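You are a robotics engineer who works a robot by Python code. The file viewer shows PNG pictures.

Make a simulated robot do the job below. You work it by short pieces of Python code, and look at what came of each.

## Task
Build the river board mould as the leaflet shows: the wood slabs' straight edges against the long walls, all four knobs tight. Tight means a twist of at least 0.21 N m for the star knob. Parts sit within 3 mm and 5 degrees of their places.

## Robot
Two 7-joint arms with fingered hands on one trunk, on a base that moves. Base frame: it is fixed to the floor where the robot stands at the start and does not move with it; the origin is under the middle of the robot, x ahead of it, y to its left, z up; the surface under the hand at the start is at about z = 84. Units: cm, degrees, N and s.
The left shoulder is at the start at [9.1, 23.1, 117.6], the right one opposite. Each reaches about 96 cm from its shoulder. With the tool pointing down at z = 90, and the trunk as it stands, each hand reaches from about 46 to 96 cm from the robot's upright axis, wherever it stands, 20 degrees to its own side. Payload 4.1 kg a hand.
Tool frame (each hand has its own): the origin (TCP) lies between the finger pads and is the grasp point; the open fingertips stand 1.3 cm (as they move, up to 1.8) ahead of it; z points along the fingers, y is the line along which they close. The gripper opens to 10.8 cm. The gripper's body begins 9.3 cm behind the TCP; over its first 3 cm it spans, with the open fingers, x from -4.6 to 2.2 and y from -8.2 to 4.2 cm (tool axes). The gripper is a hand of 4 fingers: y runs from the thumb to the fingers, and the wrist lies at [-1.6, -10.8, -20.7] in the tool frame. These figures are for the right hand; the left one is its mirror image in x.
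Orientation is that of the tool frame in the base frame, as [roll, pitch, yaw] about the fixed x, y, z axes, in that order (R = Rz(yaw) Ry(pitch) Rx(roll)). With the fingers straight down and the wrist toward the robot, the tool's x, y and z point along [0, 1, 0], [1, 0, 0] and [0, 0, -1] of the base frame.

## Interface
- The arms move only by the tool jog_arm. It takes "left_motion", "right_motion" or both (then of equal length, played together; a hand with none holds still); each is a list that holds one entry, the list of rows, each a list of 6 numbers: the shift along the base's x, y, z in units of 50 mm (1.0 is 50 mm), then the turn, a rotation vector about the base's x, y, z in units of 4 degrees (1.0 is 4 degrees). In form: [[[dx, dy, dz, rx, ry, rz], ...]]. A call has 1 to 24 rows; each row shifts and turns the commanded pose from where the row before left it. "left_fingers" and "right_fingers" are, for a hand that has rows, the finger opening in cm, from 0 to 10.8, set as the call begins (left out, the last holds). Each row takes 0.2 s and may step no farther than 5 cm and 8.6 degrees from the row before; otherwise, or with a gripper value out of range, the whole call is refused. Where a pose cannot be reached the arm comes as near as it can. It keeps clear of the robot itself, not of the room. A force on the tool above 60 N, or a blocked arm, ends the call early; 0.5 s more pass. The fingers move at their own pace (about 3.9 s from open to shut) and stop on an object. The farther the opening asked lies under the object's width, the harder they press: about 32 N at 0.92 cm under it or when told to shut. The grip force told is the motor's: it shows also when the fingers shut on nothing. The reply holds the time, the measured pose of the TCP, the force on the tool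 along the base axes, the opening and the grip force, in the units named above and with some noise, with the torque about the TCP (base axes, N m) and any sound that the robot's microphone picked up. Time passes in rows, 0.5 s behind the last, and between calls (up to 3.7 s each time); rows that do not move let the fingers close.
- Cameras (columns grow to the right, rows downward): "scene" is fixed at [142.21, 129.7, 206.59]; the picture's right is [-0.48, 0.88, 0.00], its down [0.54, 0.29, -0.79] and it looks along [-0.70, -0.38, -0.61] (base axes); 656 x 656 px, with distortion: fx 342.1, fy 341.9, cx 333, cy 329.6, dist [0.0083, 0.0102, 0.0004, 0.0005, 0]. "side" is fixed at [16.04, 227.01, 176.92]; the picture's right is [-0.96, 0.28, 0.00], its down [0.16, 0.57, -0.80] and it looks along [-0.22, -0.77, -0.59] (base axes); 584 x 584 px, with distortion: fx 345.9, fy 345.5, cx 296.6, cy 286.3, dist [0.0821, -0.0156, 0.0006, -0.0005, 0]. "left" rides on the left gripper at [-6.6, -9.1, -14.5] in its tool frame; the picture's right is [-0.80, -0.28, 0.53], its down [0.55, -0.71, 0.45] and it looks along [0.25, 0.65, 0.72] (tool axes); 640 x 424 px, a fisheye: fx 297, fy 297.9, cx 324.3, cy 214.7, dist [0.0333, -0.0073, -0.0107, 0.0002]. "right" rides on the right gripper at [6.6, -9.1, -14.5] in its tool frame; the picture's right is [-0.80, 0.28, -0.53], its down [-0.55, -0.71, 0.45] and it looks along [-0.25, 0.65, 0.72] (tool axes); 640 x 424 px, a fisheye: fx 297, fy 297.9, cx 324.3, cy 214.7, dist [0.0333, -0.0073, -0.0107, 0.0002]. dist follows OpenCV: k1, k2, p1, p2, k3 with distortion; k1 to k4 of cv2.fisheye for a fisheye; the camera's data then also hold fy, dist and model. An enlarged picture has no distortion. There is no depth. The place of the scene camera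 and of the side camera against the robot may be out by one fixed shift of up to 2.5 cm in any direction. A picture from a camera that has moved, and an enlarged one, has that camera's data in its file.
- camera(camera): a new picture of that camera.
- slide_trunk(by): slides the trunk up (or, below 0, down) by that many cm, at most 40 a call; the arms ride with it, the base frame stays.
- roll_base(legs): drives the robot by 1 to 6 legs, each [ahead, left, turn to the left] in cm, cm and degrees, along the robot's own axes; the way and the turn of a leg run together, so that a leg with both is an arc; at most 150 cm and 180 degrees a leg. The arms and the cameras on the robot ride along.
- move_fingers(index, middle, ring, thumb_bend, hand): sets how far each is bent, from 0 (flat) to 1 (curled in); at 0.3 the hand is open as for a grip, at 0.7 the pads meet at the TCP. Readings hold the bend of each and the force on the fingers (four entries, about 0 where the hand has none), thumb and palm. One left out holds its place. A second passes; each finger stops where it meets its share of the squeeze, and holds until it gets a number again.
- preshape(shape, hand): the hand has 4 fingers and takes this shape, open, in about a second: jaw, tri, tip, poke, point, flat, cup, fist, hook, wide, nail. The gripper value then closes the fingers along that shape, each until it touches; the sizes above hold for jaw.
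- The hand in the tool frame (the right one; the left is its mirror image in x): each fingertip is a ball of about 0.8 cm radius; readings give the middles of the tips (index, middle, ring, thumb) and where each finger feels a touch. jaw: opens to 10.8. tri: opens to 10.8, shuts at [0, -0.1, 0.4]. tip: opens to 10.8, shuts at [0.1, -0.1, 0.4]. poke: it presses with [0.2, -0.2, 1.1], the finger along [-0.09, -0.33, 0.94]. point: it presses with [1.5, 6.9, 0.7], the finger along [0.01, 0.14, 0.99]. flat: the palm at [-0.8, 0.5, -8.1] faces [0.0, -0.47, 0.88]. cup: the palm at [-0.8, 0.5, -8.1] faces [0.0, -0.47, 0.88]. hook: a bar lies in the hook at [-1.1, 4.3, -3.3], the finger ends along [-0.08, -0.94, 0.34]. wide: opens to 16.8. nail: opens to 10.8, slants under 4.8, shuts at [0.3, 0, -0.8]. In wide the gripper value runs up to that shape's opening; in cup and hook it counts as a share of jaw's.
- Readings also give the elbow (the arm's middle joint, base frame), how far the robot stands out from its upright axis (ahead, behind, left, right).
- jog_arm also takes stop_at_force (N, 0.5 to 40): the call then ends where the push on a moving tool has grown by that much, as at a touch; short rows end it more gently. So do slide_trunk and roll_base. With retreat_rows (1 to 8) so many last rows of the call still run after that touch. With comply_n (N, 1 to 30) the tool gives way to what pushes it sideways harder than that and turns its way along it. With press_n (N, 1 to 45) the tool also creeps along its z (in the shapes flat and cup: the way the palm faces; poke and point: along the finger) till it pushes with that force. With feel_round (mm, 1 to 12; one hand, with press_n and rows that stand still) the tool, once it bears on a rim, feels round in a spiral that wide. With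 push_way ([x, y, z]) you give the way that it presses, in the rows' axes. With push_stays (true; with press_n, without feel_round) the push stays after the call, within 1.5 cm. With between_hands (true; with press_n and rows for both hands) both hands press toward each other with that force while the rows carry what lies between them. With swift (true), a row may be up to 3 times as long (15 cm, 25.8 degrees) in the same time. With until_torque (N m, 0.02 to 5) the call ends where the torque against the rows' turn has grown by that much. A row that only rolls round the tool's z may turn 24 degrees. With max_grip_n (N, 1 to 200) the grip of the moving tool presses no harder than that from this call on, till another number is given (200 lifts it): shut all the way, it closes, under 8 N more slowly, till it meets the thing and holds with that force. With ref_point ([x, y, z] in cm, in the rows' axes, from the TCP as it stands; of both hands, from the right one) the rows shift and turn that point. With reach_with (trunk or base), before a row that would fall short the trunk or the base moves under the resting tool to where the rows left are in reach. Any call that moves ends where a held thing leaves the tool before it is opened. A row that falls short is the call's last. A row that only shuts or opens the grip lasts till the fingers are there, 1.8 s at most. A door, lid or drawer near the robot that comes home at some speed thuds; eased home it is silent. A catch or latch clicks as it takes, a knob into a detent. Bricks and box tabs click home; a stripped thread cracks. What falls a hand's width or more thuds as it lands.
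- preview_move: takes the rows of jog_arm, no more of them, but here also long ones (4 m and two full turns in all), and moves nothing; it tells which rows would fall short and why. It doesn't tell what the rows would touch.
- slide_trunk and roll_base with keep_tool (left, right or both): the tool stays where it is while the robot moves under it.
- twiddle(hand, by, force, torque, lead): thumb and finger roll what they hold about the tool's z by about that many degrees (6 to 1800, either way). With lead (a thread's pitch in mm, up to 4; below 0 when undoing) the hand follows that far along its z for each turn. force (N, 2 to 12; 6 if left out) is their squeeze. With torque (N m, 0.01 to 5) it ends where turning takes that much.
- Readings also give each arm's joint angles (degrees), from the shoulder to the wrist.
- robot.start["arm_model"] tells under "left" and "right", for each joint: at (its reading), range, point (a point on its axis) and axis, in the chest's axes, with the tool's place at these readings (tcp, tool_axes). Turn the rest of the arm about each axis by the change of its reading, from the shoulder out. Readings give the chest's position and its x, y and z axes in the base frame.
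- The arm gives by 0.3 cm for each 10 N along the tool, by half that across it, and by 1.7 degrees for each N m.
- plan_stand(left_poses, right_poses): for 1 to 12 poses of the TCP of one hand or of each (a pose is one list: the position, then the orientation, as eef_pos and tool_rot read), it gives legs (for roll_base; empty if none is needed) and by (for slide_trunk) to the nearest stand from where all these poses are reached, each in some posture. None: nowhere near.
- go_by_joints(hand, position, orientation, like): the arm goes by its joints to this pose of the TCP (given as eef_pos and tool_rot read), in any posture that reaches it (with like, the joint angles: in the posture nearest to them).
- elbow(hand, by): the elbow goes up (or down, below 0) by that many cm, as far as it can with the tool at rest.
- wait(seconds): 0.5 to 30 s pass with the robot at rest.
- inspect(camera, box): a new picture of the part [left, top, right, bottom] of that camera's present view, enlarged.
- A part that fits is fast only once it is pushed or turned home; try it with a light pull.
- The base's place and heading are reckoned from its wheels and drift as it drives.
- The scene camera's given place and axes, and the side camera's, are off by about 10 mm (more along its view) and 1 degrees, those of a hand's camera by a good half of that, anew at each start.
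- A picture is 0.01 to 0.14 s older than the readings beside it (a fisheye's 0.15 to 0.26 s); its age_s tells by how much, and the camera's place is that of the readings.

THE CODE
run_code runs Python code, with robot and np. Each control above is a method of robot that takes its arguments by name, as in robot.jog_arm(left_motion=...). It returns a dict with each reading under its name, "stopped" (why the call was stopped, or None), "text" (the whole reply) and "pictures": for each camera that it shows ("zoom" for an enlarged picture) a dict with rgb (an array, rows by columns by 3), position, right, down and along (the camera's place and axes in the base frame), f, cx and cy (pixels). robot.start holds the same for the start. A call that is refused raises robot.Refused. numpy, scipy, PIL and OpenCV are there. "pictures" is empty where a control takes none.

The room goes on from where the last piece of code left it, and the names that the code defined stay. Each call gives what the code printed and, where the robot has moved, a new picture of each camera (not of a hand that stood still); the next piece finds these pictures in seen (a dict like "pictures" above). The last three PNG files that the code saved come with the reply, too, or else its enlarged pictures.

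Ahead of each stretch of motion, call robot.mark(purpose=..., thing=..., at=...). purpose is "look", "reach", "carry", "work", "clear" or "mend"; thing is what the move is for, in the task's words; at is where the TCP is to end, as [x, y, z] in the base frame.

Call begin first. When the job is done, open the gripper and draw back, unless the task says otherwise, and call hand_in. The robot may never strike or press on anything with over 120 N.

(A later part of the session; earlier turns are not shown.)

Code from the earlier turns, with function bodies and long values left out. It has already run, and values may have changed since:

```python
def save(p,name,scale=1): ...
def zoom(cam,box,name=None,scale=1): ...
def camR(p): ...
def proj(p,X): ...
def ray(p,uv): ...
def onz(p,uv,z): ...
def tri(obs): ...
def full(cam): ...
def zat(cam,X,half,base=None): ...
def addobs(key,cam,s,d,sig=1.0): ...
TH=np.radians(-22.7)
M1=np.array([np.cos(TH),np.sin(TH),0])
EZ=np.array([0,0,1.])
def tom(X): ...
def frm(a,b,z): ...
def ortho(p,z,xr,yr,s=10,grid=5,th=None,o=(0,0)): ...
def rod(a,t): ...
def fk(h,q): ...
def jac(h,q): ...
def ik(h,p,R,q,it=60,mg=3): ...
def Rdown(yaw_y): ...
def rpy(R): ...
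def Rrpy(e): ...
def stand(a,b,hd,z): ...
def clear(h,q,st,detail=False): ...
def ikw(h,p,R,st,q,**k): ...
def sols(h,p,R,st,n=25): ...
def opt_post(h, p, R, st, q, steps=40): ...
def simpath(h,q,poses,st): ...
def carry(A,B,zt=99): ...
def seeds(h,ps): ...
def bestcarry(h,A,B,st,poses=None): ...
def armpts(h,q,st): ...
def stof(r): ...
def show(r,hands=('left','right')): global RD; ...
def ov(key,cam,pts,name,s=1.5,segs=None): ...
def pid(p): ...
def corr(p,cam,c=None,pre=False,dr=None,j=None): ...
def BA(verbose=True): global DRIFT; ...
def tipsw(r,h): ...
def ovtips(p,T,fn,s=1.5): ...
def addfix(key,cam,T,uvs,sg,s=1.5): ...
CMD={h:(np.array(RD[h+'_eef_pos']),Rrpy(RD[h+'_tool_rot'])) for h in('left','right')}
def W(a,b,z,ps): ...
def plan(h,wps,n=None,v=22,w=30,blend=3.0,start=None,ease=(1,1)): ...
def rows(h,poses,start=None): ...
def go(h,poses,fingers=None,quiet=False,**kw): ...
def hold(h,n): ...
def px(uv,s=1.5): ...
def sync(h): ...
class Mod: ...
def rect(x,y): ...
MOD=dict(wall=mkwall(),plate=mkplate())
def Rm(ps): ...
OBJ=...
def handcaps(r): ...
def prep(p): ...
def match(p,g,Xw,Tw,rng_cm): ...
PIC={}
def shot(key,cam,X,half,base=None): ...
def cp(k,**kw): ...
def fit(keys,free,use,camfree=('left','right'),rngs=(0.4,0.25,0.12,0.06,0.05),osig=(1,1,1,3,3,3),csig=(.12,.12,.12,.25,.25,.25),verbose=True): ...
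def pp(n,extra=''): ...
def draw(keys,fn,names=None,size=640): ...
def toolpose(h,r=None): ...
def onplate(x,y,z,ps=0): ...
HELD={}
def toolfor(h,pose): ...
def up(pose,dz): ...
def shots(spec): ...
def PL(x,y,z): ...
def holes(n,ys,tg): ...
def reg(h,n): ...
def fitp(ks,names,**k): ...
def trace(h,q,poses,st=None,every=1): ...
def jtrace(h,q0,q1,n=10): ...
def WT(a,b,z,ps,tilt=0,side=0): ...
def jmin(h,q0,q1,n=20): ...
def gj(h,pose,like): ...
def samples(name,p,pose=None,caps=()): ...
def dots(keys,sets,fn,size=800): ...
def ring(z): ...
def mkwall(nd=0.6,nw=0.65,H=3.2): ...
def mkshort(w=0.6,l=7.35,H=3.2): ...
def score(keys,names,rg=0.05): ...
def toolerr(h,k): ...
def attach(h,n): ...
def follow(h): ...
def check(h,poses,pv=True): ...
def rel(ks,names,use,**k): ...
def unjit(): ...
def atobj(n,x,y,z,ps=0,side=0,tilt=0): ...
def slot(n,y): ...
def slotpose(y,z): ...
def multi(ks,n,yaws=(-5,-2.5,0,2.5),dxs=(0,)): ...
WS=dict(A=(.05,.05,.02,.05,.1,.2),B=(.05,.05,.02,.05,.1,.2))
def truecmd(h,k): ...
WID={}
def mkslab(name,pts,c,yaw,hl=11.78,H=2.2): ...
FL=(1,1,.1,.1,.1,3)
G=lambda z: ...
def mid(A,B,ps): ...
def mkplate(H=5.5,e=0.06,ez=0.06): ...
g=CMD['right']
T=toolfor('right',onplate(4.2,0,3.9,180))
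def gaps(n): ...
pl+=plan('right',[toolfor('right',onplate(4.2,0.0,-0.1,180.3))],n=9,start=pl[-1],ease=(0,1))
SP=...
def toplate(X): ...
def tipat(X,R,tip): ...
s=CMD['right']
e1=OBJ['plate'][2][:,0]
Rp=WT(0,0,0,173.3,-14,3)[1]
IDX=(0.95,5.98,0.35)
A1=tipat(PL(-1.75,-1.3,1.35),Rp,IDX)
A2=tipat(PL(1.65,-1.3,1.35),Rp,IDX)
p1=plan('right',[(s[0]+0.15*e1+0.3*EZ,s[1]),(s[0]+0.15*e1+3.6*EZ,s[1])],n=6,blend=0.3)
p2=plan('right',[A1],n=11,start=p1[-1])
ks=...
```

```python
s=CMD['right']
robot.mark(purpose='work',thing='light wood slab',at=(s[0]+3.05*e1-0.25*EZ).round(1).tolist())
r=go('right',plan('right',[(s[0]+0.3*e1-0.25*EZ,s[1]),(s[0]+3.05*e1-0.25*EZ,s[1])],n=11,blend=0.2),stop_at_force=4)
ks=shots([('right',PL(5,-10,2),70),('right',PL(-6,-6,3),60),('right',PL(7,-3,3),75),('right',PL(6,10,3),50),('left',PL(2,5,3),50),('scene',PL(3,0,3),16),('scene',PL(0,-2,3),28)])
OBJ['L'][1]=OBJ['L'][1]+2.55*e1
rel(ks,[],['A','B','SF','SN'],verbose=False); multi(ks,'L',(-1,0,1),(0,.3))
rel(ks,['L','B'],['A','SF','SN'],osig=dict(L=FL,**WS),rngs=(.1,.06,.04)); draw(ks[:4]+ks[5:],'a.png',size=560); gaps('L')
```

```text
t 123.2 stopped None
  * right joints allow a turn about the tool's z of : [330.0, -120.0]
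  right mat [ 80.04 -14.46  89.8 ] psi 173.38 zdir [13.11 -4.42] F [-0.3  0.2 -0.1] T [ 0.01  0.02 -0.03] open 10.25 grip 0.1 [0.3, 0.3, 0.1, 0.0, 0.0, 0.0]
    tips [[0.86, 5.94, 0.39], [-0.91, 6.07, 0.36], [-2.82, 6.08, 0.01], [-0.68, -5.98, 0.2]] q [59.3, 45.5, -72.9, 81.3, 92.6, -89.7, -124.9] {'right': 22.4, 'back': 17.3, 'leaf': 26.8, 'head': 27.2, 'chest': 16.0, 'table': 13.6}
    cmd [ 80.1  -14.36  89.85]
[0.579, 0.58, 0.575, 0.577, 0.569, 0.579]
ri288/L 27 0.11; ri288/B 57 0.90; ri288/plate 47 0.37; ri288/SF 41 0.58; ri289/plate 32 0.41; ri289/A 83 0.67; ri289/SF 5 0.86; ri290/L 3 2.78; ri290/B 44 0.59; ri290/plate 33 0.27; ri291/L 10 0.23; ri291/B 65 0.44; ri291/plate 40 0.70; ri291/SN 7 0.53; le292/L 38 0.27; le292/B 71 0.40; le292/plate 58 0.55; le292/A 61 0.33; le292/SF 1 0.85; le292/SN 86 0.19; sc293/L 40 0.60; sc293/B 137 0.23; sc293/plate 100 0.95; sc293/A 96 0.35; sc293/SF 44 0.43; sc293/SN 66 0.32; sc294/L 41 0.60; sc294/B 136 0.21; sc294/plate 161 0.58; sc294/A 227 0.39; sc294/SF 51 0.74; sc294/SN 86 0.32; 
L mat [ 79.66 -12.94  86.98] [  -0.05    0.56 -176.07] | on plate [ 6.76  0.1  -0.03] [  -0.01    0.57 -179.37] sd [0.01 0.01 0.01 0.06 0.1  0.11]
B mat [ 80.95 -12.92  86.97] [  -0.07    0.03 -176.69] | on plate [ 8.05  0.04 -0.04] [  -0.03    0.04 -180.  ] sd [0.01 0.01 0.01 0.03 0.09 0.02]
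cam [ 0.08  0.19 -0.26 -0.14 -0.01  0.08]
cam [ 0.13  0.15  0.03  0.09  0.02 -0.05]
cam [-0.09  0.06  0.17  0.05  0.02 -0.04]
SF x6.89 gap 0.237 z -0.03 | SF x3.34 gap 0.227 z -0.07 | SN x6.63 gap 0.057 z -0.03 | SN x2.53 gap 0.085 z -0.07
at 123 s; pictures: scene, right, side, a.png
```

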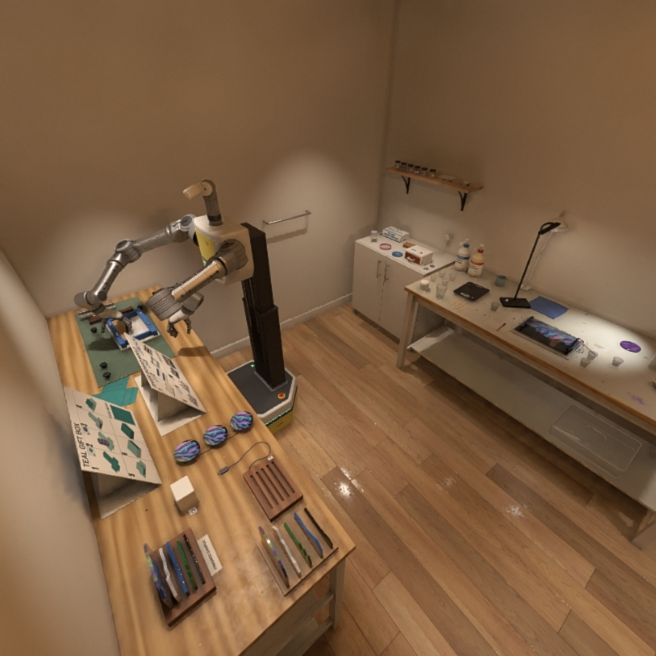

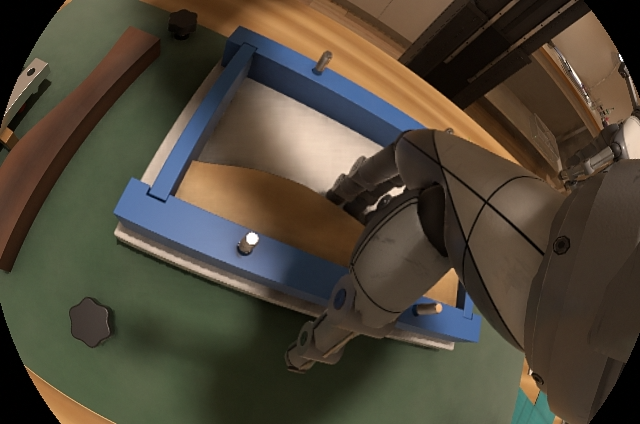

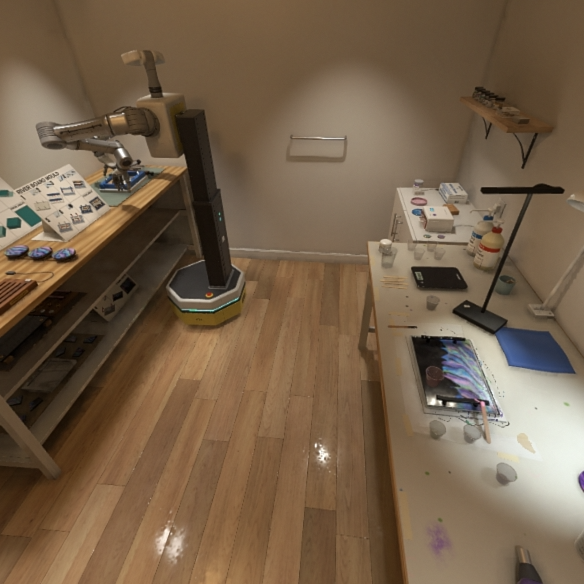

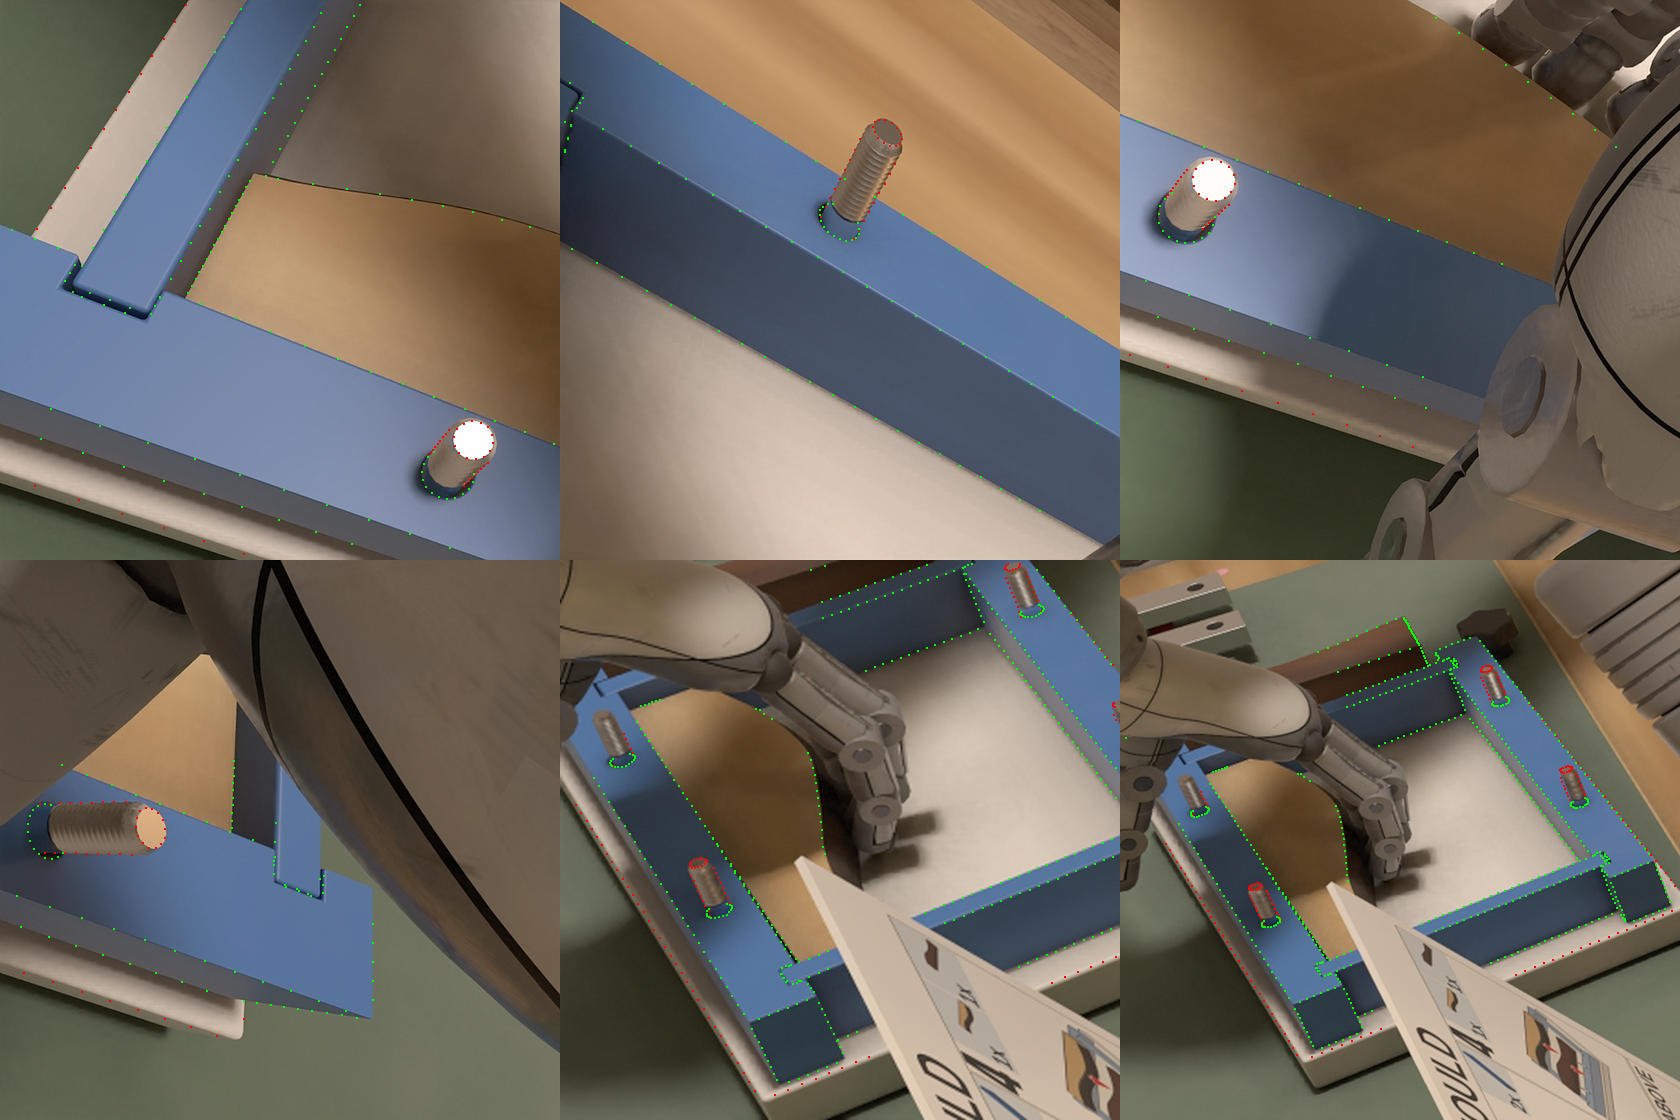

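```python
s=CMD['right']
r=go('right',plan('right',[(s[0]+0.3*e1,s[1])],n=4,ease=(0,0)),stop_at_force=4)
ks=shots([('right',PL(5,-10,2),70),('right',PL(-6,-6,3),60),('right',PL(7,-3,3),75),('right',PL(6,10,3),50),('left',PL(2,5,3),50),('scene',PL(6,4,3),11),('scene',PL(0,-2,3),28)])
rel(ks,[],['A','B','SF','SN'],verbose=False); OBJ['L'][1:]=list(onplate(6.85,0.1,-0.03,180))
rel(ks,['L','B'],['A','SF','SN'],osig=dict(L=FL,**WS),rngs=(.2,.1,.06,.04)); draw(ks[4:6],'a.png',size=700,names=[]); gaps('L')
s=CMD['right']
for lk in([75,60,-105,75,-108,75,-45],[40,70,-60,90,55,-85,150]):
    for x in [x for x in opt_post('right',*atobj('D',2.3,0.8,6,-5,3),stof(RD),lk) if x[1]>3 and x[0][5]*lk[5]>0][::4]: print(x[0].round(0),round(x[1]),round(x[2]))
```

```text
t 124.5 stopped None
  * right_touch : [[0.86, 5.33, 0.53], [-0.89, 5.45, 0.69], None, None]
  * right joints allow a turn about the tool's z of : [360.0, -120.0]
  right mat [ 80.24 -14.49  89.83] psi 173.51 zdir [13.11 -4.49] F [-1.69  0.16  0.4 ] T [-0.01  0.07  0.01] open 10.43 grip 0.1 [1.1, 0.5, 0.0, 0.1, 0.0, 0.0]
    tips [[0.83, 6.1, 0.44], [-0.81, 6.08, 0.43], [-2.82, 6.08, 0.01], [-0.68, -5.98, 0.2]] q [59.5, 45.1, -72.9, 80.6, 92.6, -89.9, -125.2] {'right': 22.7, 'back': 17.0, 'leaf': 26.7, 'head': 27.1, 'chest': 15.9, 'table': 13.6}
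    cmd [ 80.4  -14.34  89.85]
ri295/L 27 0.09; ri295/B 60 0.87; ri295/plate 50 0.37; ri295/SF 45 1.03; ri296/plate 32 0.37; ri296/A 86 0.53; ri296/SF 5 1.40; ri297/L 3 2.81; ri297/B 44 0.81; ri297/plate 32 0.29; ri298/L 10 0.05; ri298/B 65 0.53; ri298/plate 41 0.57; ri298/SN 7 0.85; le299/L 39 0.16; le299/B 72 0.51; le299/plate 61 0.56; le299/A 61 0.38; le299/SF 1 1.40; le299/SN 86 0.22; sc300/L 12 0.06; sc300/B 137 0.22; sc300/plate 63 1.12; sc300/A 21 0.49; sc300/SF 9 0.43; sc300/SN 48 0.29; sc301/L 17 1.30; sc301/B 137 0.21; sc301/plate 161 0.56; sc301/A 225 0.41; sc301/SF 51 0.63; sc301/SN 86 0.32; 
L mat [ 79.79 -12.99  86.97] [  -0.05   -0.01 -176.73] | on plate [ 6.88  0.04 -0.05] [ -0.01   0.   179.97] sd [0.02 0.01 0.01 0.06 0.1  0.15]
B mat [ 80.95 -12.92  86.97] [  -0.07    0.01 -176.68] | on plate [ 8.04  0.04 -0.05] [  -0.02    0.03 -179.99] sd [0.01 0.01 0.01 0.03 0.09 0.02]
cam [ 0.08  0.2  -0.27 -0.13  0.01  0.08]
cam [ 0.08  0.25 -0.18  0.01  0.05 -0.07]
cam [-0.08  0.06  0.2   0.06  0.01 -0.05]
SF x6.88 gap 0.181 z -0.05 | SF x3.33 gap 0.210 z -0.05 | SN x6.89 gap 0.114 z -0.05 | SN x2.79 gap 0.094 z -0.05
[  89.   50. -146.   69.  -85.   51.  -43.] 12 1
[  80.   58. -124.   69. -100.   63.  -43.] 12 23
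[  69.   62. -100.   70. -114.   74.  -47.] 12 41
[  56.   63.  -76.   72. -126.   83.  -52.] 12 32
[  43.   60.  -53.   73. -139.   92.  -59.] 12 23
[  33.   53.  -31.   76. -154.  100.  -69.] 12 10
[  89.   54. -144.   93.   74.  -54.  166.] 12 3
[  77.   62. -122.   93.   66.  -68.  160.] 12 12
[ 62.  65. -99.  92.  57. -80. 153.] 12 19
[ 47.  63. -75.  91.  48. -90. 146.] 12 25
[ 35.  56. -53.  89.  36. -99. 136.] 12 16
[  27.   46.  -34.   85.   20. -105.  122.] 11 10
[  24.   33.  -17.   81.    2. -106.  108.] 6 9
[  24.   21.   -0.   77.  -17. -103.   94.] 3 12
[ 35.  -1.  38.  72. -52. -85.  72.] 4 22
[ 45.  -8.  59.  70. -68. -74.  65.] 3 15
[ 56. -11.  82.  70. -82. -62.  62.] 4 12
[ 67. -10. 104.  70. -98. -49.  62.] 5 13
[  77.   -7.  125.   70. -116.  -37.   66.] 7 16
at 124 s; pictures: scene, side, a.png
```

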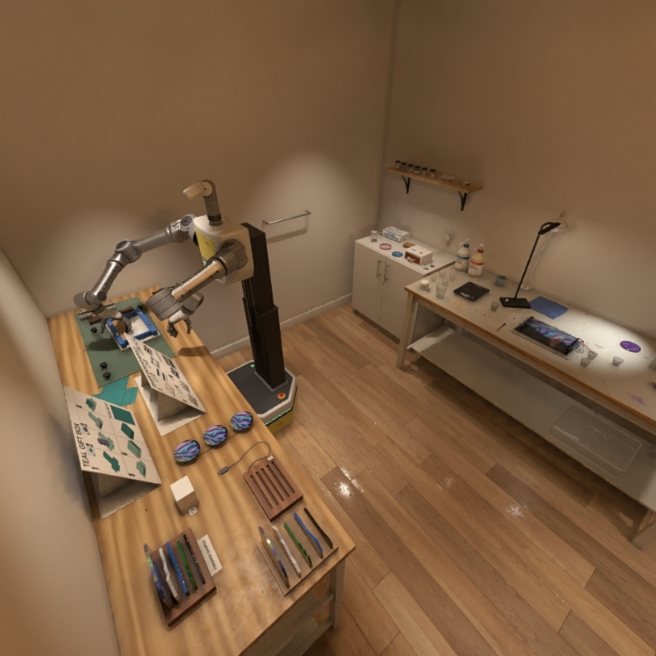

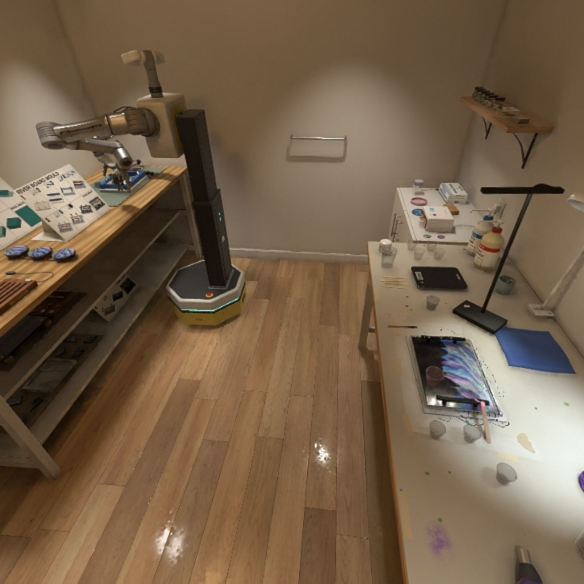

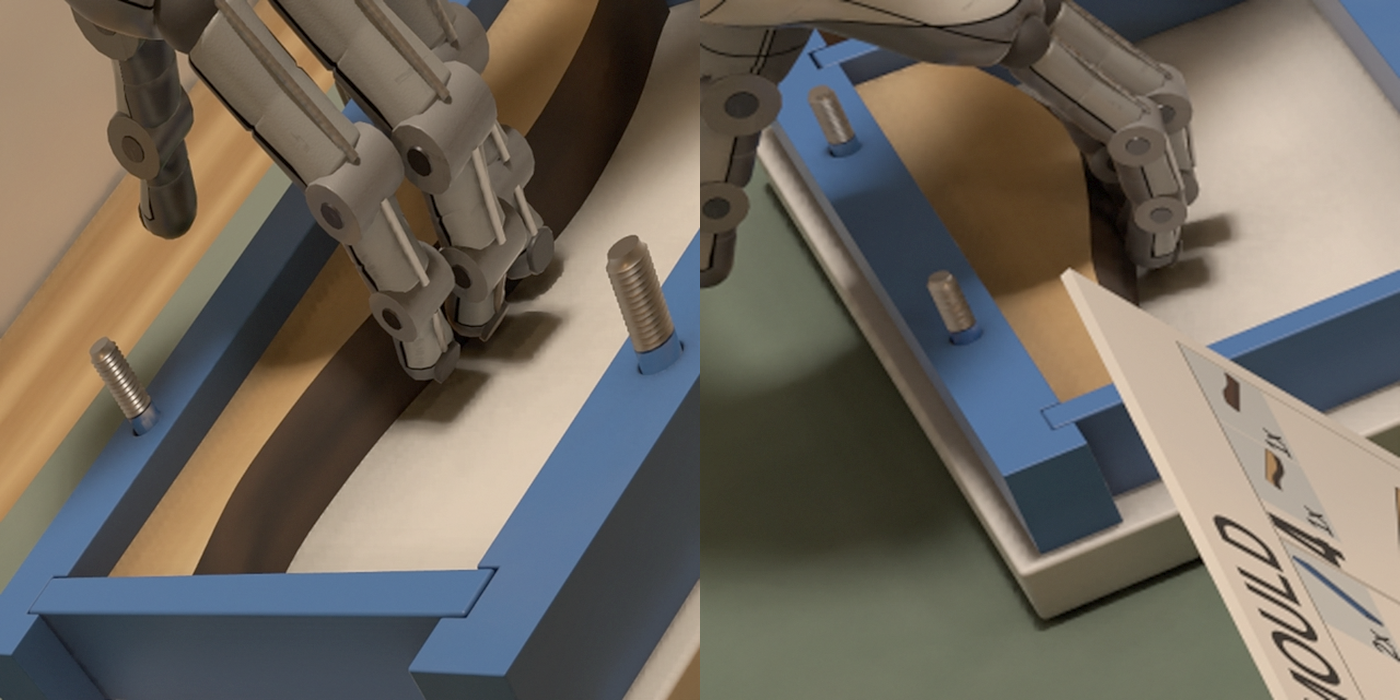

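```python
st=stof(RD)
p1=plan('right',[(s[0]-0.7*e1+0.5*EZ,s[1]),(s[0]-0.7*e1+6*EZ,s[1]),WT(75,-17,104,150,-5,0)],v=18,w=35,blend=1.2)
q1=trace('right',RD['right_joint angles'],p1,every=5)
GD=lambda z: atobj('D',2.3,0.8,z,-5,3)
qt,e=ikw('right',*GD(13),st,[69,62,-100,70,-114,74,-47]); print(qt,e)
jtrace('right',q1,qt); print(jmin('right',q1,qt))
g=GD(1.5); _,t,Ro=OBJ['D']; HELD['right']=('D',g[1].T@(t-g[0]),g[1].T@Ro); T=toolfor('right',onplate(-4.1,0,0,0))
plC=plan('right',[up(g,10),up(T,8),T],start=g,v=16,w=34,blend=1.7); q=trace('right',qt,plC,every=3)
for nm,A_,B_ in[('b1->R',(84.5,-44.1,87,-90),(73.3,-19.9,91,-84)),('b1->L',(84.5,-44.1,87,-90),(72.6,-6.9,91,-84))]:
    o=bestcarry('right',A_,B_,st)
    for sg in(1,-1):
        oo=[x for x in o if x[4][5]*sg>0]
        if oo: print(nm,np.round(oo[0][:4],1),oo[0][4].round(0),oo[0][5].round(0))
```

```text
[ 80. -14.  90.] [  59.   45.  -73.   80.   92.  -90. -125.] 0.0 13.6
   [ 77. -16. 101.] [  62.   57.  -65.   92.  108.  -94. -110.] 0.0 16.8
   [ 75. -17. 104.] [  62.   62.  -62.   95.  114.  -94. -104.] 0.0 14.8
[  74.46   68.17  -99.49   77.37 -111.84   79.02  -48.43] 0.006806181818773323
   [ 75. -17. 104.] z [ 0.08 -0.04 -1.  ] y [-0.86  0.5  -0.09] [  62.   62.  -62.   95.  114.  -94. -104.] {'right': 14.8, 'back': 19.4, 'leaf': 34.8, 'head': 28.0, 'chest': 19.0, 'table': 26.6}
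   [ 86.5 -21.3 103.6] z [ 0.46 -0.23 -0.85] y [-0.63  0.59 -0.5 ] [ 63.  62. -66.  93.  92. -77. -98.] {'right': 14.7, 'back': 18.3, 'leaf': 38.0, 'head': 27.9, 'chest': 19.0, 'table': 28.0}
   [ 96.8 -24.5 108.4] z [ 0.77 -0.33 -0.54] y [-0.31  0.55 -0.78] [ 64.  63. -70.  91.  69. -59. -93.] {'right': 14.6, 'back': 11.9, 'leaf': 39.6, 'head': 27.8, 'chest': 19.1, 'table': 29.6}
   [103.9 -24.  116.3] z [ 0.95 -0.25 -0.16] y [-0.03  0.46 -0.89] [ 66.  64. -74.  89.  46. -42. -87.] {'right': 14.5, 'back': 5.5, 'leaf': 40.4, 'head': 27.7, 'chest': 19.1, 'table': 29.8}
   [106.4 -19.2 123.4] z [ 0.99 -0.01  0.16] y [ 0.15  0.39 -0.91] [ 67.  64. -77.  88.  24. -25. -82.] {'right': 14.4, 'back': 3.3, 'leaf': 41.5, 'head': 27.6, 'chest': 19.2, 'table': 29.2}
   [104.5 -11.9 126.1] z [0.89 0.34 0.3 ] y [ 0.2   0.31 -0.93] [ 68.  65. -81.  86.   1.  -7. -76.] {'right': 14.3, 'back': 5.1, 'leaf': 37.8, 'head': 27.5, 'chest': 19.2, 'table': 28.7}
   [ 99.3  -5.7 122.7] z [0.7  0.68 0.21] y [ 0.15  0.15 -0.98] [ 69.  66. -85.  84. -21.  10. -71.] {'right': 14.1, 'back': 9.8, 'leaf': 31.5, 'head': 27.4, 'chest': 19.3, 'table': 28.3}
   [ 92.7  -4.4 114.2] z [ 0.47  0.88 -0.1 ] y [ 0.07 -0.14 -0.99] [ 71.  66. -88.  83. -44.  27. -65.] {'right': 14.0, 'back': 15.4, 'leaf': 29.3, 'head': 27.3, 'chest': 19.3, 'table': 27.7}
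   [ 86.5 -10.2 104.4] z [ 0.26  0.82 -0.51] y [-0.   -0.52 -0.85] [ 72.  67. -92.  81. -67.  44. -59.] {'right': 13.8, 'back': 17.1, 'leaf': 35.1, 'head': 27.2, 'chest': 19.4, 'table': 24.8}
   [ 82.1 -22.4  97.7] z [ 0.12  0.5  -0.86] y [-0.05 -0.86 -0.51] [ 73.  68. -96.  79. -89.  62. -54.] {'right': 13.7, 'back': 18.7, 'leaf': 42.3, 'head': 27.2, 'chest': 19.4, 'table': 21.9}
   [ 79.6 -37.6  97.7] z [ 0.05 -0.01 -1.  ] y [-0.1 -1.  -0. ] [  74.   68.  -99.   77. -112.   79.  -48.] {'right': 13.5, 'back': 19.7, 'leaf': 45.1, 'head': 27.1, 'chest': 19.5, 'table': 19.3}
({'right': 13.5, 'back': 3.3, 'leaf': 29.3, 'head': 27.1, 'chest': 19.0, 'table': 19.3}, array([ 75. , -37.6,  96.8]), array([106.4,  -4.2, 126.1]), np.float64(37.7))
   [ 80. -38.  86.] [  65.   58. -100.   65. -114.   70.  -46.] 0.0 7.9
   [ 80. -38.  94.] [  71.   65. -100.   74. -113.   76.  -47.] 0.0 14.4
   [ 78. -34.  96.] [  75.   69. -102.   88. -119.   74.  -49.] 0.0 13.2
   [ 76. -28.  96.] [  77.   70. -103.  101. -129.   70.  -53.] 0.0 12.9
   [ 75. -23.  96.] [  78.   71. -105.  110. -137.   65.  -59.] 0.0 12.9
   [ 73. -18.  96.] [  80.   70. -107.  117. -144.   59.  -67.] 0.0 13.3
   [ 71. -13.  95.] [  80.   68. -108.  120. -150.   51.  -75.] 0.0 14.3
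   [ 71. -13.  89.] [  72.   62. -108.  114. -159.   51.  -71.] 0.01 10.2
   [ 71. -13.  89.] [  72.   62. -108.  114. -159.   51.  -71.] 0.0 10.1
b1->R [30.7  8.7 30.7  9.1] [  67.   54. -109.   44. -102.   60.  -69.] [  80.   51. -112.   92. -112.   79.  -28.]
b1->R [7.9 8.7 7.9 8.6] [ 53.  57. -86.  68.  53. -73. 130.] [  55.   56.  -87.  112.   50. -101.  161.]
b1->L [24.1  8.7 24.1  9.1] [  67.   54. -109.   44. -102.   60.  -69.] [  82.   36. -109.   88. -106.   86.  -20.]
at 124 s; pictures: none, as the robot has not moved
```

```python
p1=plan('right',[(s[0]-0.7*e1+0.5*EZ,s[1]),(s[0]-0.9*e1+5*EZ,s[1]),(s[0]-4*e1+11*EZ,s[1])],v=18,w=35,blend=1.0)
q1=trace('right',RD['right_joint angles'],p1,every=5)
def fkw(h,q): c,Rc=stof(RD); p,R,_,_=fk(h,q); return c+Rc@p,Rc@R
for qm in([55,78,-78,100,-10,8,-78],[50,80,-80,95,-10,5,-80],[48,82,-85,92,-15,10,-80]):
    print(qm,tom(fkw('right',qm)[0])); print(jmin('right',q1,qm)); print(jmin('right',qm,qt))
jtrace('right',q1,qm,6); jtrace('right',qm,qt,6)
```

```text
[ 80. -14.  90.] [  59.   45.  -73.   80.   92.  -90. -125.] 0.0 13.6
   [ 76. -15. 101.] [  64.   56.  -69.   99.  100.  -95. -115.] 0.0 17.6
   [ 76. -15. 101.] [  64.   56.  -68.  100.  100.  -95. -115.] 0.0 17.6
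[55, 78, -78, 100, -10, 8, -78] [ 90.78 -12.98 118.04]
({'right': 7.9, 'back': 10.8, 'leaf': 30.9, 'head': 27.3, 'chest': 18.0, 'table': 24.4}, array([ 76.4, -22. , 100.5]), array([ 99.2, -13. , 119.2]), np.float64(13.8))
({'right': 7.9, 'back': 18.8, 'leaf': 32.1, 'head': 27.1, 'chest': 19.5, 'table': 19.3}, array([ 78.3, -37.6,  95.9]), array([ 90.8,  -8.2, 118. ]), np.float64(14.5))
[50, 80, -80, 95, -10, 5, -80] [ 91.16 -22.27 111.16]
({'right': 6.8, 'back': 11.7, 'leaf': 30.9, 'head': 27.3, 'chest': 18.0, 'table': 21.7}, array([ 76.4, -27.4, 100. ]), array([ 98.3, -14.6, 113. ]), np.float64(8.8))
({'right': 6.8, 'back': 18.8, 'leaf': 37.8, 'head': 27.1, 'chest': 19.5, 'table': 19.3}, array([ 77.9, -37.6,  95.2]), array([ 91.2, -13.7, 111.2]), np.float64(15.4))
[48, 82, -85, 92, -15, 10, -80] [ 87.33 -26.29 104.71]
({'right': 6.1, 'back': 12.8, 'leaf': 30.9, 'head': 27.3, 'chest': 18.0, 'table': 18.2}, array([ 76.4, -30.1,  99.4]), array([ 97.2, -14.6, 108.8]), np.float64(11.0))
({'right': 6.1, 'back': 19.7, 'leaf': 42.1, 'head': 27.1, 'chest': 19.5, 'table': 18.2}, array([ 76.7, -37.6,  94.3]), array([ 87.3, -17.9, 104.7]), np.float64(13.7))
   [ 76.4 -14.6 100.9] z [ 0.23 -0.08 -0.97] y [-0.96  0.11 -0.24] [  64.   56.  -68.  100.  100.  -95. -115.] {'right': 17.6, 'back': 20.8, 'leaf': 30.9, 'head': 27.3, 'chest': 18.0, 'table': 24.4}
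   [ 85.  -20.5  99.5] z [ 0.56 -0.19 -0.8 ] y [-0.76  0.26 -0.59] [  61.   61.  -71.   98.   81.  -78. -109.] {'right': 15.1, 'back': 20.9, 'leaf': 34.3, 'head': 28.2, 'chest': 18.8, 'table': 23.5}
   [ 92.  -26.2 101.5] z [ 0.8  -0.25 -0.54] y [-0.48  0.28 -0.83] [  58.   65.  -74.   97.   62.  -60. -103.] {'right': 12.9, 'back': 17.5, 'leaf': 38.5, 'head': 29.0, 'chest': 19.6, 'table': 22.8}
   [ 96.3 -29.5 105.2] z [ 0.95 -0.18 -0.26] y [-0.21  0.23 -0.95] [ 56.  69. -77.  96.  42. -43. -97.] {'right': 10.9, 'back': 13.6, 'leaf': 43.3, 'head': 29.8, 'chest': 20.4, 'table': 22.1}
   [ 97.1 -29.8 108.3] z [ 1.    0.   -0.04] y [-0.04  0.18 -0.98] [ 53.  73. -79.  95.  23. -25. -92.] {'right': 9.0, 'back': 13.0, 'leaf': 48.4, 'head': 30.4, 'chest': 21.2, 'table': 21.2}
   [ 94.1 -28.  108.4] z [0.96 0.27 0.02] y [-0.01  0.12 -0.99] [ 51.  78. -82.  93.   4.  -8. -86.] {'right': 7.5, 'back': 16.0, 'leaf': 48.3, 'head': 31.0, 'chest': 21.9, 'table': 19.8}
   [ 87.3 -26.3 104.7] z [ 0.84  0.54 -0.08] y [-0.1   0.02 -0.99] [ 48.  82. -85.  92. -15.  10. -80.] {'right': 6.1, 'back': 22.8, 'leaf': 47.9, 'head': 31.4, 'chest': 22.5, 'table': 18.2}
   [ 87.3 -26.3 104.7] z [ 0.84  0.54 -0.08] y [-0.1   0.02 -0.99] [ 48.  82. -85.  92. -15.  10. -80.] {'right': 6.1, 'back': 22.8, 'leaf': 47.9, 'head': 31.4, 'chest': 22.5, 'table': 18.2}
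   [ 84.8 -20.6 103.4] z [ 0.65  0.74 -0.17] y [-0.13 -0.1  -0.99] [ 52.  80. -87.  90. -31.  22. -75.] {'right': 7.1, 'back': 24.7, 'leaf': 43.6, 'head': 30.9, 'chest': 22.0, 'table': 18.6}
   [ 81.3 -17.9 100.6] z [ 0.44  0.83 -0.33] y [-0.17 -0.29 -0.94] [ 57.  77. -90.  87. -47.  33. -69.] {'right': 8.1, 'back': 24.0, 'leaf': 42.1, 'head': 30.3, 'chest': 21.6, 'table': 18.7}
   [ 78.3 -18.9  97.3] z [ 0.24  0.8  -0.55] y [-0.17 -0.52 -0.84] [ 61.  75. -92.  85. -63.  45. -64.] {'right': 9.3, 'back': 23.4, 'leaf': 43.6, 'head': 29.6, 'chest': 21.1, 'table': 18.7}
   [ 76.8 -23.3  94.8] z [ 0.1   0.63 -0.77] y [-0.15 -0.75 -0.64] [ 66.  73. -95.  82. -80.  56. -59.] {'right': 10.6, 'back': 22.8, 'leaf': 46.5, 'head': 28.8, 'chest': 20.5, 'table': 18.7}
   [ 77.2 -30.   94.6] z [ 0.03  0.35 -0.94] y [-0.12 -0.93 -0.35] [ 70.  70. -97.  80. -96.  68. -54.] {'right': 12.0, 'back': 21.6, 'leaf': 45.5, 'head': 28.0, 'chest': 20.0, 'table': 18.8}
   [ 79.6 -37.6  97.7] z [ 0.05 -0.01 -1.  ] y [-0.1 -1.  -0. ] [  74.   68.  -99.   77. -112.   79.  -48.] {'right': 13.5, 'back': 19.7, 'leaf': 45.1, 'head': 27.1, 'chest': 19.5, 'table': 19.3}
at 124 s; pictures: none, as the robot has not moved
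```

```python
HP=np.array([[x,y,z] for x in(-4,2) for y in(-5.5,6) for z in(1.2,-3)])
def jlow(h,q0,q1):
    X=np.vstack([(lambda pr:pr[0]+HP@pr[1].T)(fkw(h,np.array(q0)*(1-f)+np.array(q1)*f)) for f in np.linspace(0,1,21)])
    return 'low z %.1f max a %.1f'%(X[:,2].min(),(X@M1).max())
p1=plan('right',[(s[0]-0.7*e1+0.5*EZ,s[1]),(s[0]-0.9*e1+5*EZ,s[1]),(s[0]-4*e1+15*EZ,s[1])],v=18,w=35,blend=1.0)
q1=trace('right',RD['right_joint angles'],p1,every=9)
qt,e=ikw('right',*GD(19),st,[76,70,-98,80,-110,82,-48]); print(qt)
for qm in([58,78,-78,102,-10,8,-80],[60,80,-80,102,-15,12,-80],[57,80,-78,103,-8,5,-82]):
    print(qm,tom(fkw('right',qm)[0])); print(jmin('right',q1,qm),jlow('right',q1,qm)); print(jmin('right',qm,qt),jlow('right',qm,qt))
```

```text
[ 80. -14.  90.] [  59.   45.  -73.   81.   92.  -90. -125.] 0.0 13.6
   [ 76. -15. 105.] [  66.   58.  -67.  101.  103.  -98. -113.] 0.0 17.1
[  79.09   72.45  -97.9    81.39 -110.36   84.02  -51.06]
[58, 78, -78, 102, -10, 8, -80] [ 90.46 -10.24 121.52]
({'right': 8.2, 'back': 10.4, 'leaf': 32.4, 'head': 26.9, 'chest': 18.2, 'table': 27.0}, array([ 76.4, -20.8, 104.4]), array([ 99.6, -10.2, 123. ]), np.float64(14.8)) low z 100.3 max a 101.2
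({'right': 8.2, 'back': 18.9, 'leaf': 30.4, 'head': 26.9, 'chest': 19.8, 'table': 25.2}, array([ 78.5, -37.6, 101.4]), array([ 90.5,  -6.2, 121.5]), np.float64(14.0)) low z 97.4 max a 93.1
[60, 80, -80, 102, -15, 12, -80] [ 88.92 -10.17 121.82]
({'right': 7.9, 'back': 10.1, 'leaf': 32.4, 'head': 26.9, 'chest': 18.2, 'table': 28.2}, array([ 76.4, -21.2, 104.5]), array([ 99.9, -10.2, 124.4]), np.float64(16.0)) low z 100.5 max a 101.7
({'right': 7.9, 'back': 19.7, 'leaf': 31.6, 'head': 26.9, 'chest': 19.8, 'table': 25.2}, array([ 78.3, -37.6, 101.6]), array([ 88.9,  -7.2, 121.8]), np.float64(13.1)) low z 97.6 max a 91.7
[57, 80, -78, 103, -8, 5, -82] [ 90.71 -12.9  121.28]
({'right': 7.6, 'back': 11.0, 'leaf': 32.4, 'head': 26.9, 'chest': 18.2, 'table': 27.1}, array([ 76.4, -22.1, 104.4]), array([ 99.1, -12.9, 122.4]), np.float64(13.8)) low z 100.2 max a 100.7
({'right': 7.6, 'back': 18.7, 'leaf': 31.7, 'head': 26.9, 'chest': 19.8, 'table': 25.2}, array([ 78.4, -37.6, 101.4]), array([ 90.7,  -7.5, 121.3]), np.float64(14.6)) low z 97.4 max a 93.5
at 124 s; pictures: none, as the robot has not moved
```

```python
qm=[57,80,-78,103,-12,11,-81]
if check('right',p1):
    robot.mark(purpose='clear',thing='light wood slab',at=p1[-1][0].round(1).tolist())
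    r=go('right',p1)
    robot.mark(purpose='reach',thing='dark wood slab',at=GD(1.6)[0].round(1).tolist())
    r=gj('right',fkw('right',qm),qm)
    if not r['stopped'] and np.abs(np.array(r['right_joint angles'])-qm).max()<25:
        r=gj('right',GD(19),qt)
```

```text
n 8 max step 3.14 cm 0.00 deg sim q [  66.   58.  -67.  101.  103.  -98. -113.] clear 13.6 margin 17 err 0.00 dq 5
t 126.5 stopped None
  * right joints allow a turn about the tool's z of : [220.0, -90.0]
  right mat [ 76.6  -14.76 104.8 ] psi 173.39 zdir [13.21 -4.43] F [ 0.62 -0.18 -0.3 ] T [-0.01 -0.02 -0.01] open 10.43 grip 0.0 [0.0, 0.0, 0.1, 0.0, 0.1, 0.0]
    tips [[0.78, 5.8, 0.51], [-0.87, 6.03, 0.35], [-2.82, 6.08, 0.01], [-0.68, -5.98, 0.2]] q [66.6, 58.4, -66.9, 101.8, 103.7, -98.0, -113.2] {'right': 17.0, 'back': 20.8, 'leaf': 32.4, 'head': 26.9, 'chest': 18.2, 'table': 28.7}
    cmd [ 76.4  -14.57 104.85]
like [ 57.  80. -78. 103. -12.  11. -81.] 0.0 ({'right': 7.6, 'back': 10.7, 'leaf': 32.4, 'head': 26.9, 'chest': 18.2, 'table': 27.2}, array([ 76.4, -21.2, 104.6]), array([ 99.3, -10.7, 123.1]), np.float64(15.5))
t 129.7 stopped None
  right mat [ 88.74 -10.72 121.01] psi 74.52 zdir [38.95 40.51] F [ 0.68  0.72 -0.8 ] T [-0.01  0.03  0.  ] open 10.43 grip 0.0 [0.0, 0.0, 0.1, 0.0, 0.0, 0.0]
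    tips [[0.78, 5.8, 0.51], [-0.87, 6.03, 0.35], [-2.82, 6.08, 0.01], [-0.68, -5.98, 0.2]] q [57.2, 80.2, -77.8, 103.2, -14.6, 10.8, -78.3] {'right': 7.4, 'back': 20.7, 'leaf': 33.7, 'head': 30.2, 'chest': 21.8, 'table': 27.4}
like [  79.   72.  -98.   82. -110.   84.  -51.] 0.0 ({'right': 7.4, 'back': 19.7, 'leaf': 31.5, 'head': 26.9, 'chest': 19.8, 'table': 25.2}, array([ 78.1, -37.6, 101.4]), array([ 88.6,  -7.3, 121.2]), np.float64(13.3))
t 132.1 stopped None
  right mat [ 79.65 -37.6  103.61] psi -95.58 zdir [2.83 0.22] F [0.1 0.8 0.5] T [-0.02 -0.03 -0.05] open 10.43 grip 0.0 [0.1, 0.0, 0.1, 0.0, 0.0, 0.0]
    tips [[0.78, 5.8, 0.51], [-0.87, 6.03, 0.35], [-2.82, 6.08, 0.01], [-0.68, -5.98, 0.2]] q [78.8, 73.0, -97.0, 82.3, -110.6, 84.5, -51.0] {'right': 12.2, 'back': 20.0, 'leaf': 46.3, 'head': 27.0, 'chest': 19.8, 'table': 25.6}
at 132 s; pictures: scene, right, side
```

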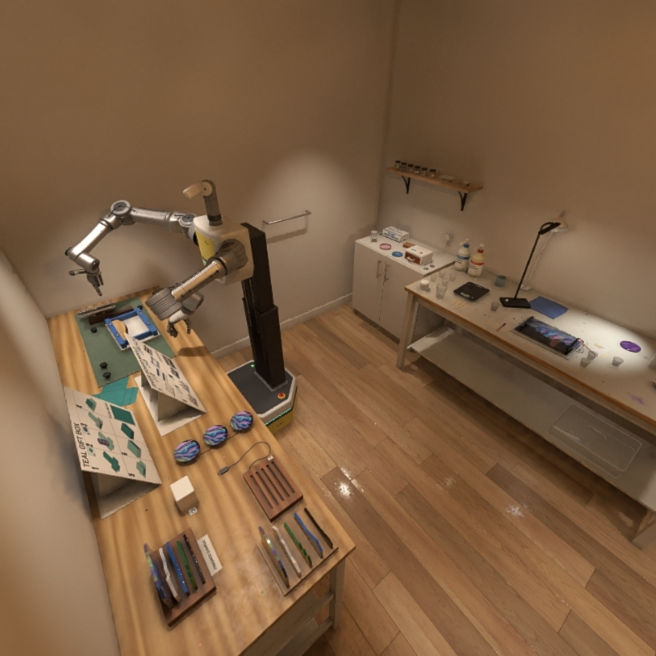

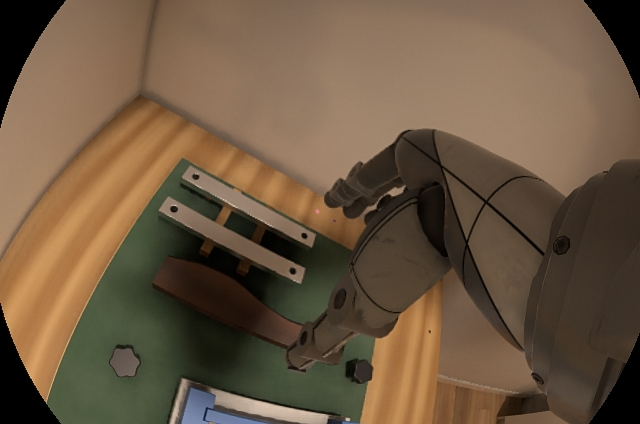

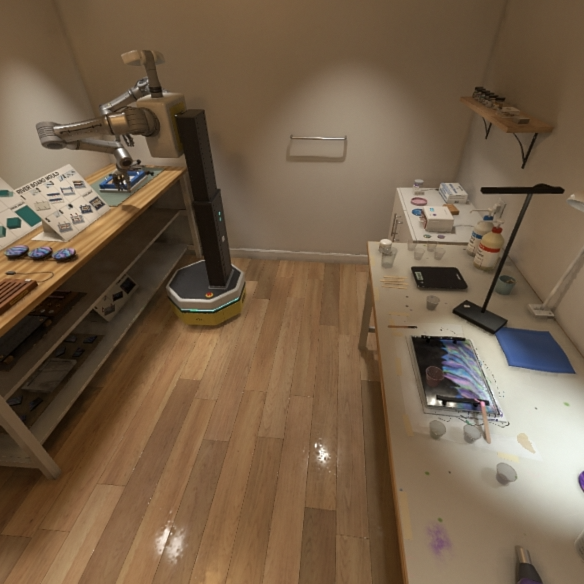

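```python
def onplane(p,uv,o,n):
    d=ray(p,uv); return p['position']+d*((o-p['position'])@n)/(d@n)
def fingergeo(k,uvs,s,h='right',i=0):
    r=PIC[k][1]; p,R=toolpose(h,r); t=np.array(r[h+'_fingertips'][i]); print('tip',t,[(R.T@(onplane(cp(k),px(uv,s),p+R@t,R[:,0])-p)).round(2) for uv in uvs])
fingergeo('sc267',[(186,321),(155,312),(117,273),(140,322)],600/656)
fingergeo('sc204',[(158,302),(120,284),(64,238),(100,292)],600/656)
def mkbar(w=0.9,l=9.2,H=1.2):
    m=Mod(); m.prism(rect(w,l),0,H,bottom=0.4)
    for y in(-8,8): m.circ((0,y,H),0.45)
    m.boxes=[((-w,-l,0),(w,l,H))]; return m.done()
MOD['bar']=mkbar()
OBJ['b1']=['bar',frm(84.45,-44.08,86.35),Rm(-90.4)]; OBJ['b2']=['bar',frm(84.4,-49.5,86.35),Rm(-90.4)]
unjit()
ks=shots([('right',frm(84.5,-46,87),85),('right',frm(84,-38,86),80),('right',PL(3,-13,3),70),('scene',frm(82,-43,87),20),('scene',PL(0,0,3),28)])
fit(ks,['D'],['plate','A','B','SF'],osig=FL,verbose=False); fit(ks+['r3'],['b1','b2'],[],camfree=(),osig=FL,verbose=False)
for w,l,H in[(.9,9.2,1.2),(.9,9.1,1.2),(.9,9.15,1.2),(.9,9.1,1.4),(.9,9.1,1.0),(.88,9.08,1.2)]:
    MOD['bar']=mkbar(w,l,H)
    for n in('b1','b2'): OBJ[n][1][2]=87.55-H
    fit(ks+['r3','s1','sd1'],['b1','b2'],[],camfree=(),osig=FL,verbose=False,rngs=(.1,.05)); print(w,l,H,score(ks+['r3','s1','sd1'],['b1','b2']))
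MOD['bar']=mkbar(.9,9.1,1.2)
fit(ks,['D','b1','b2'],['plate','A','B','SF'],osig=FL); truecmd('right',ks[0]); draw([ks[0],ks[3]],'a.png',size=800)
ortho(cp(ks[0]),86.35,(36,52),(73,95),s=45,grid=1,th=TH-np.pi/2).point(lambda v:255*(v/255)**0.6).save('b.png')
KF=ks+shots([('right',frm(89.7,-26.7,87),24)])
```

```text
tip [0.94 2.64 0.32] [array([0.94, 2.92, 0.47]), array([ 0.94,  3.84, -0.48]), array([ 0.94,  4.43, -3.06]), array([ 0.94,  4.56, -0.2 ])]
tip [0.91 0.95 0.53] [array([0.91, 0.87, 0.58]), array([ 0.91,  1.67, -0.65]), array([ 0.91,  2.53, -3.19]), array([ 0.91,  2.37, -0.6 ])]
0.9 9.2 1.2 1.032
0.9 9.1 1.2 1.023
0.9 9.15 1.2 1.029
0.9 9.1 1.4 1.034
0.9 9.1 1.0 1.085
0.88 9.08 1.2 1.026
ri302/D 40 0.06; ri302/b1 66 0.10; ri302/b2 53 0.07; ri303/D 47 0.07; ri303/b1 42 0.06; ri303/b2 11 0.14; ri303/plate 6 1.10; ri303/B 2 0.60; ri304/D 7 0.03; ri304/plate 6 1.37; ri304/A 3 1.30; ri304/B 15 0.48; ri304/SF 39 0.12; sc305/D 112 0.29; sc305/b1 79 0.97; sc305/b2 76 0.81; sc305/plate 41 1.45; sc305/B 42 0.85; sc305/SF 55 0.27; sc306/D 87 0.09; sc306/b1 44 0.90; sc306/b2 35 1.17; sc306/plate 181 1.18; sc306/A 229 1.21; sc306/B 113 1.33; sc306/SF 112 0.15; 
D mat [ 78.79 -35.33  84.69] [  0.09   0.03 -90.74] | on plate [  4.6  -22.21  -2.31] [  0.11  -0.01 -94.04] sd [0.02 0.01 0.02 0.08 0.1  0.11]
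b1 mat [ 84.42 -43.87  86.23] [  0.11  -0.19 -90.36] | on plate [  9.73 -31.06  -0.76] [  0.13  -0.24 -93.66] sd [0.04 0.03 0.02 0.09 0.1  0.13]
b2 mat [ 84.39 -49.09  86.3 ] [  0.03  -0.05 -90.34] | on plate [  9.39 -36.27  -0.68] [  0.05  -0.1  -93.64] sd [0.06 0.03 0.03 0.09 0.1  0.16]
cam [ 0.07  0.07 -0.18 -0.27 -0.15 -0.33]
tool true [ 79.6  -37.37 103.7 ]
at 132 s; pictures: a.png, b.png
```

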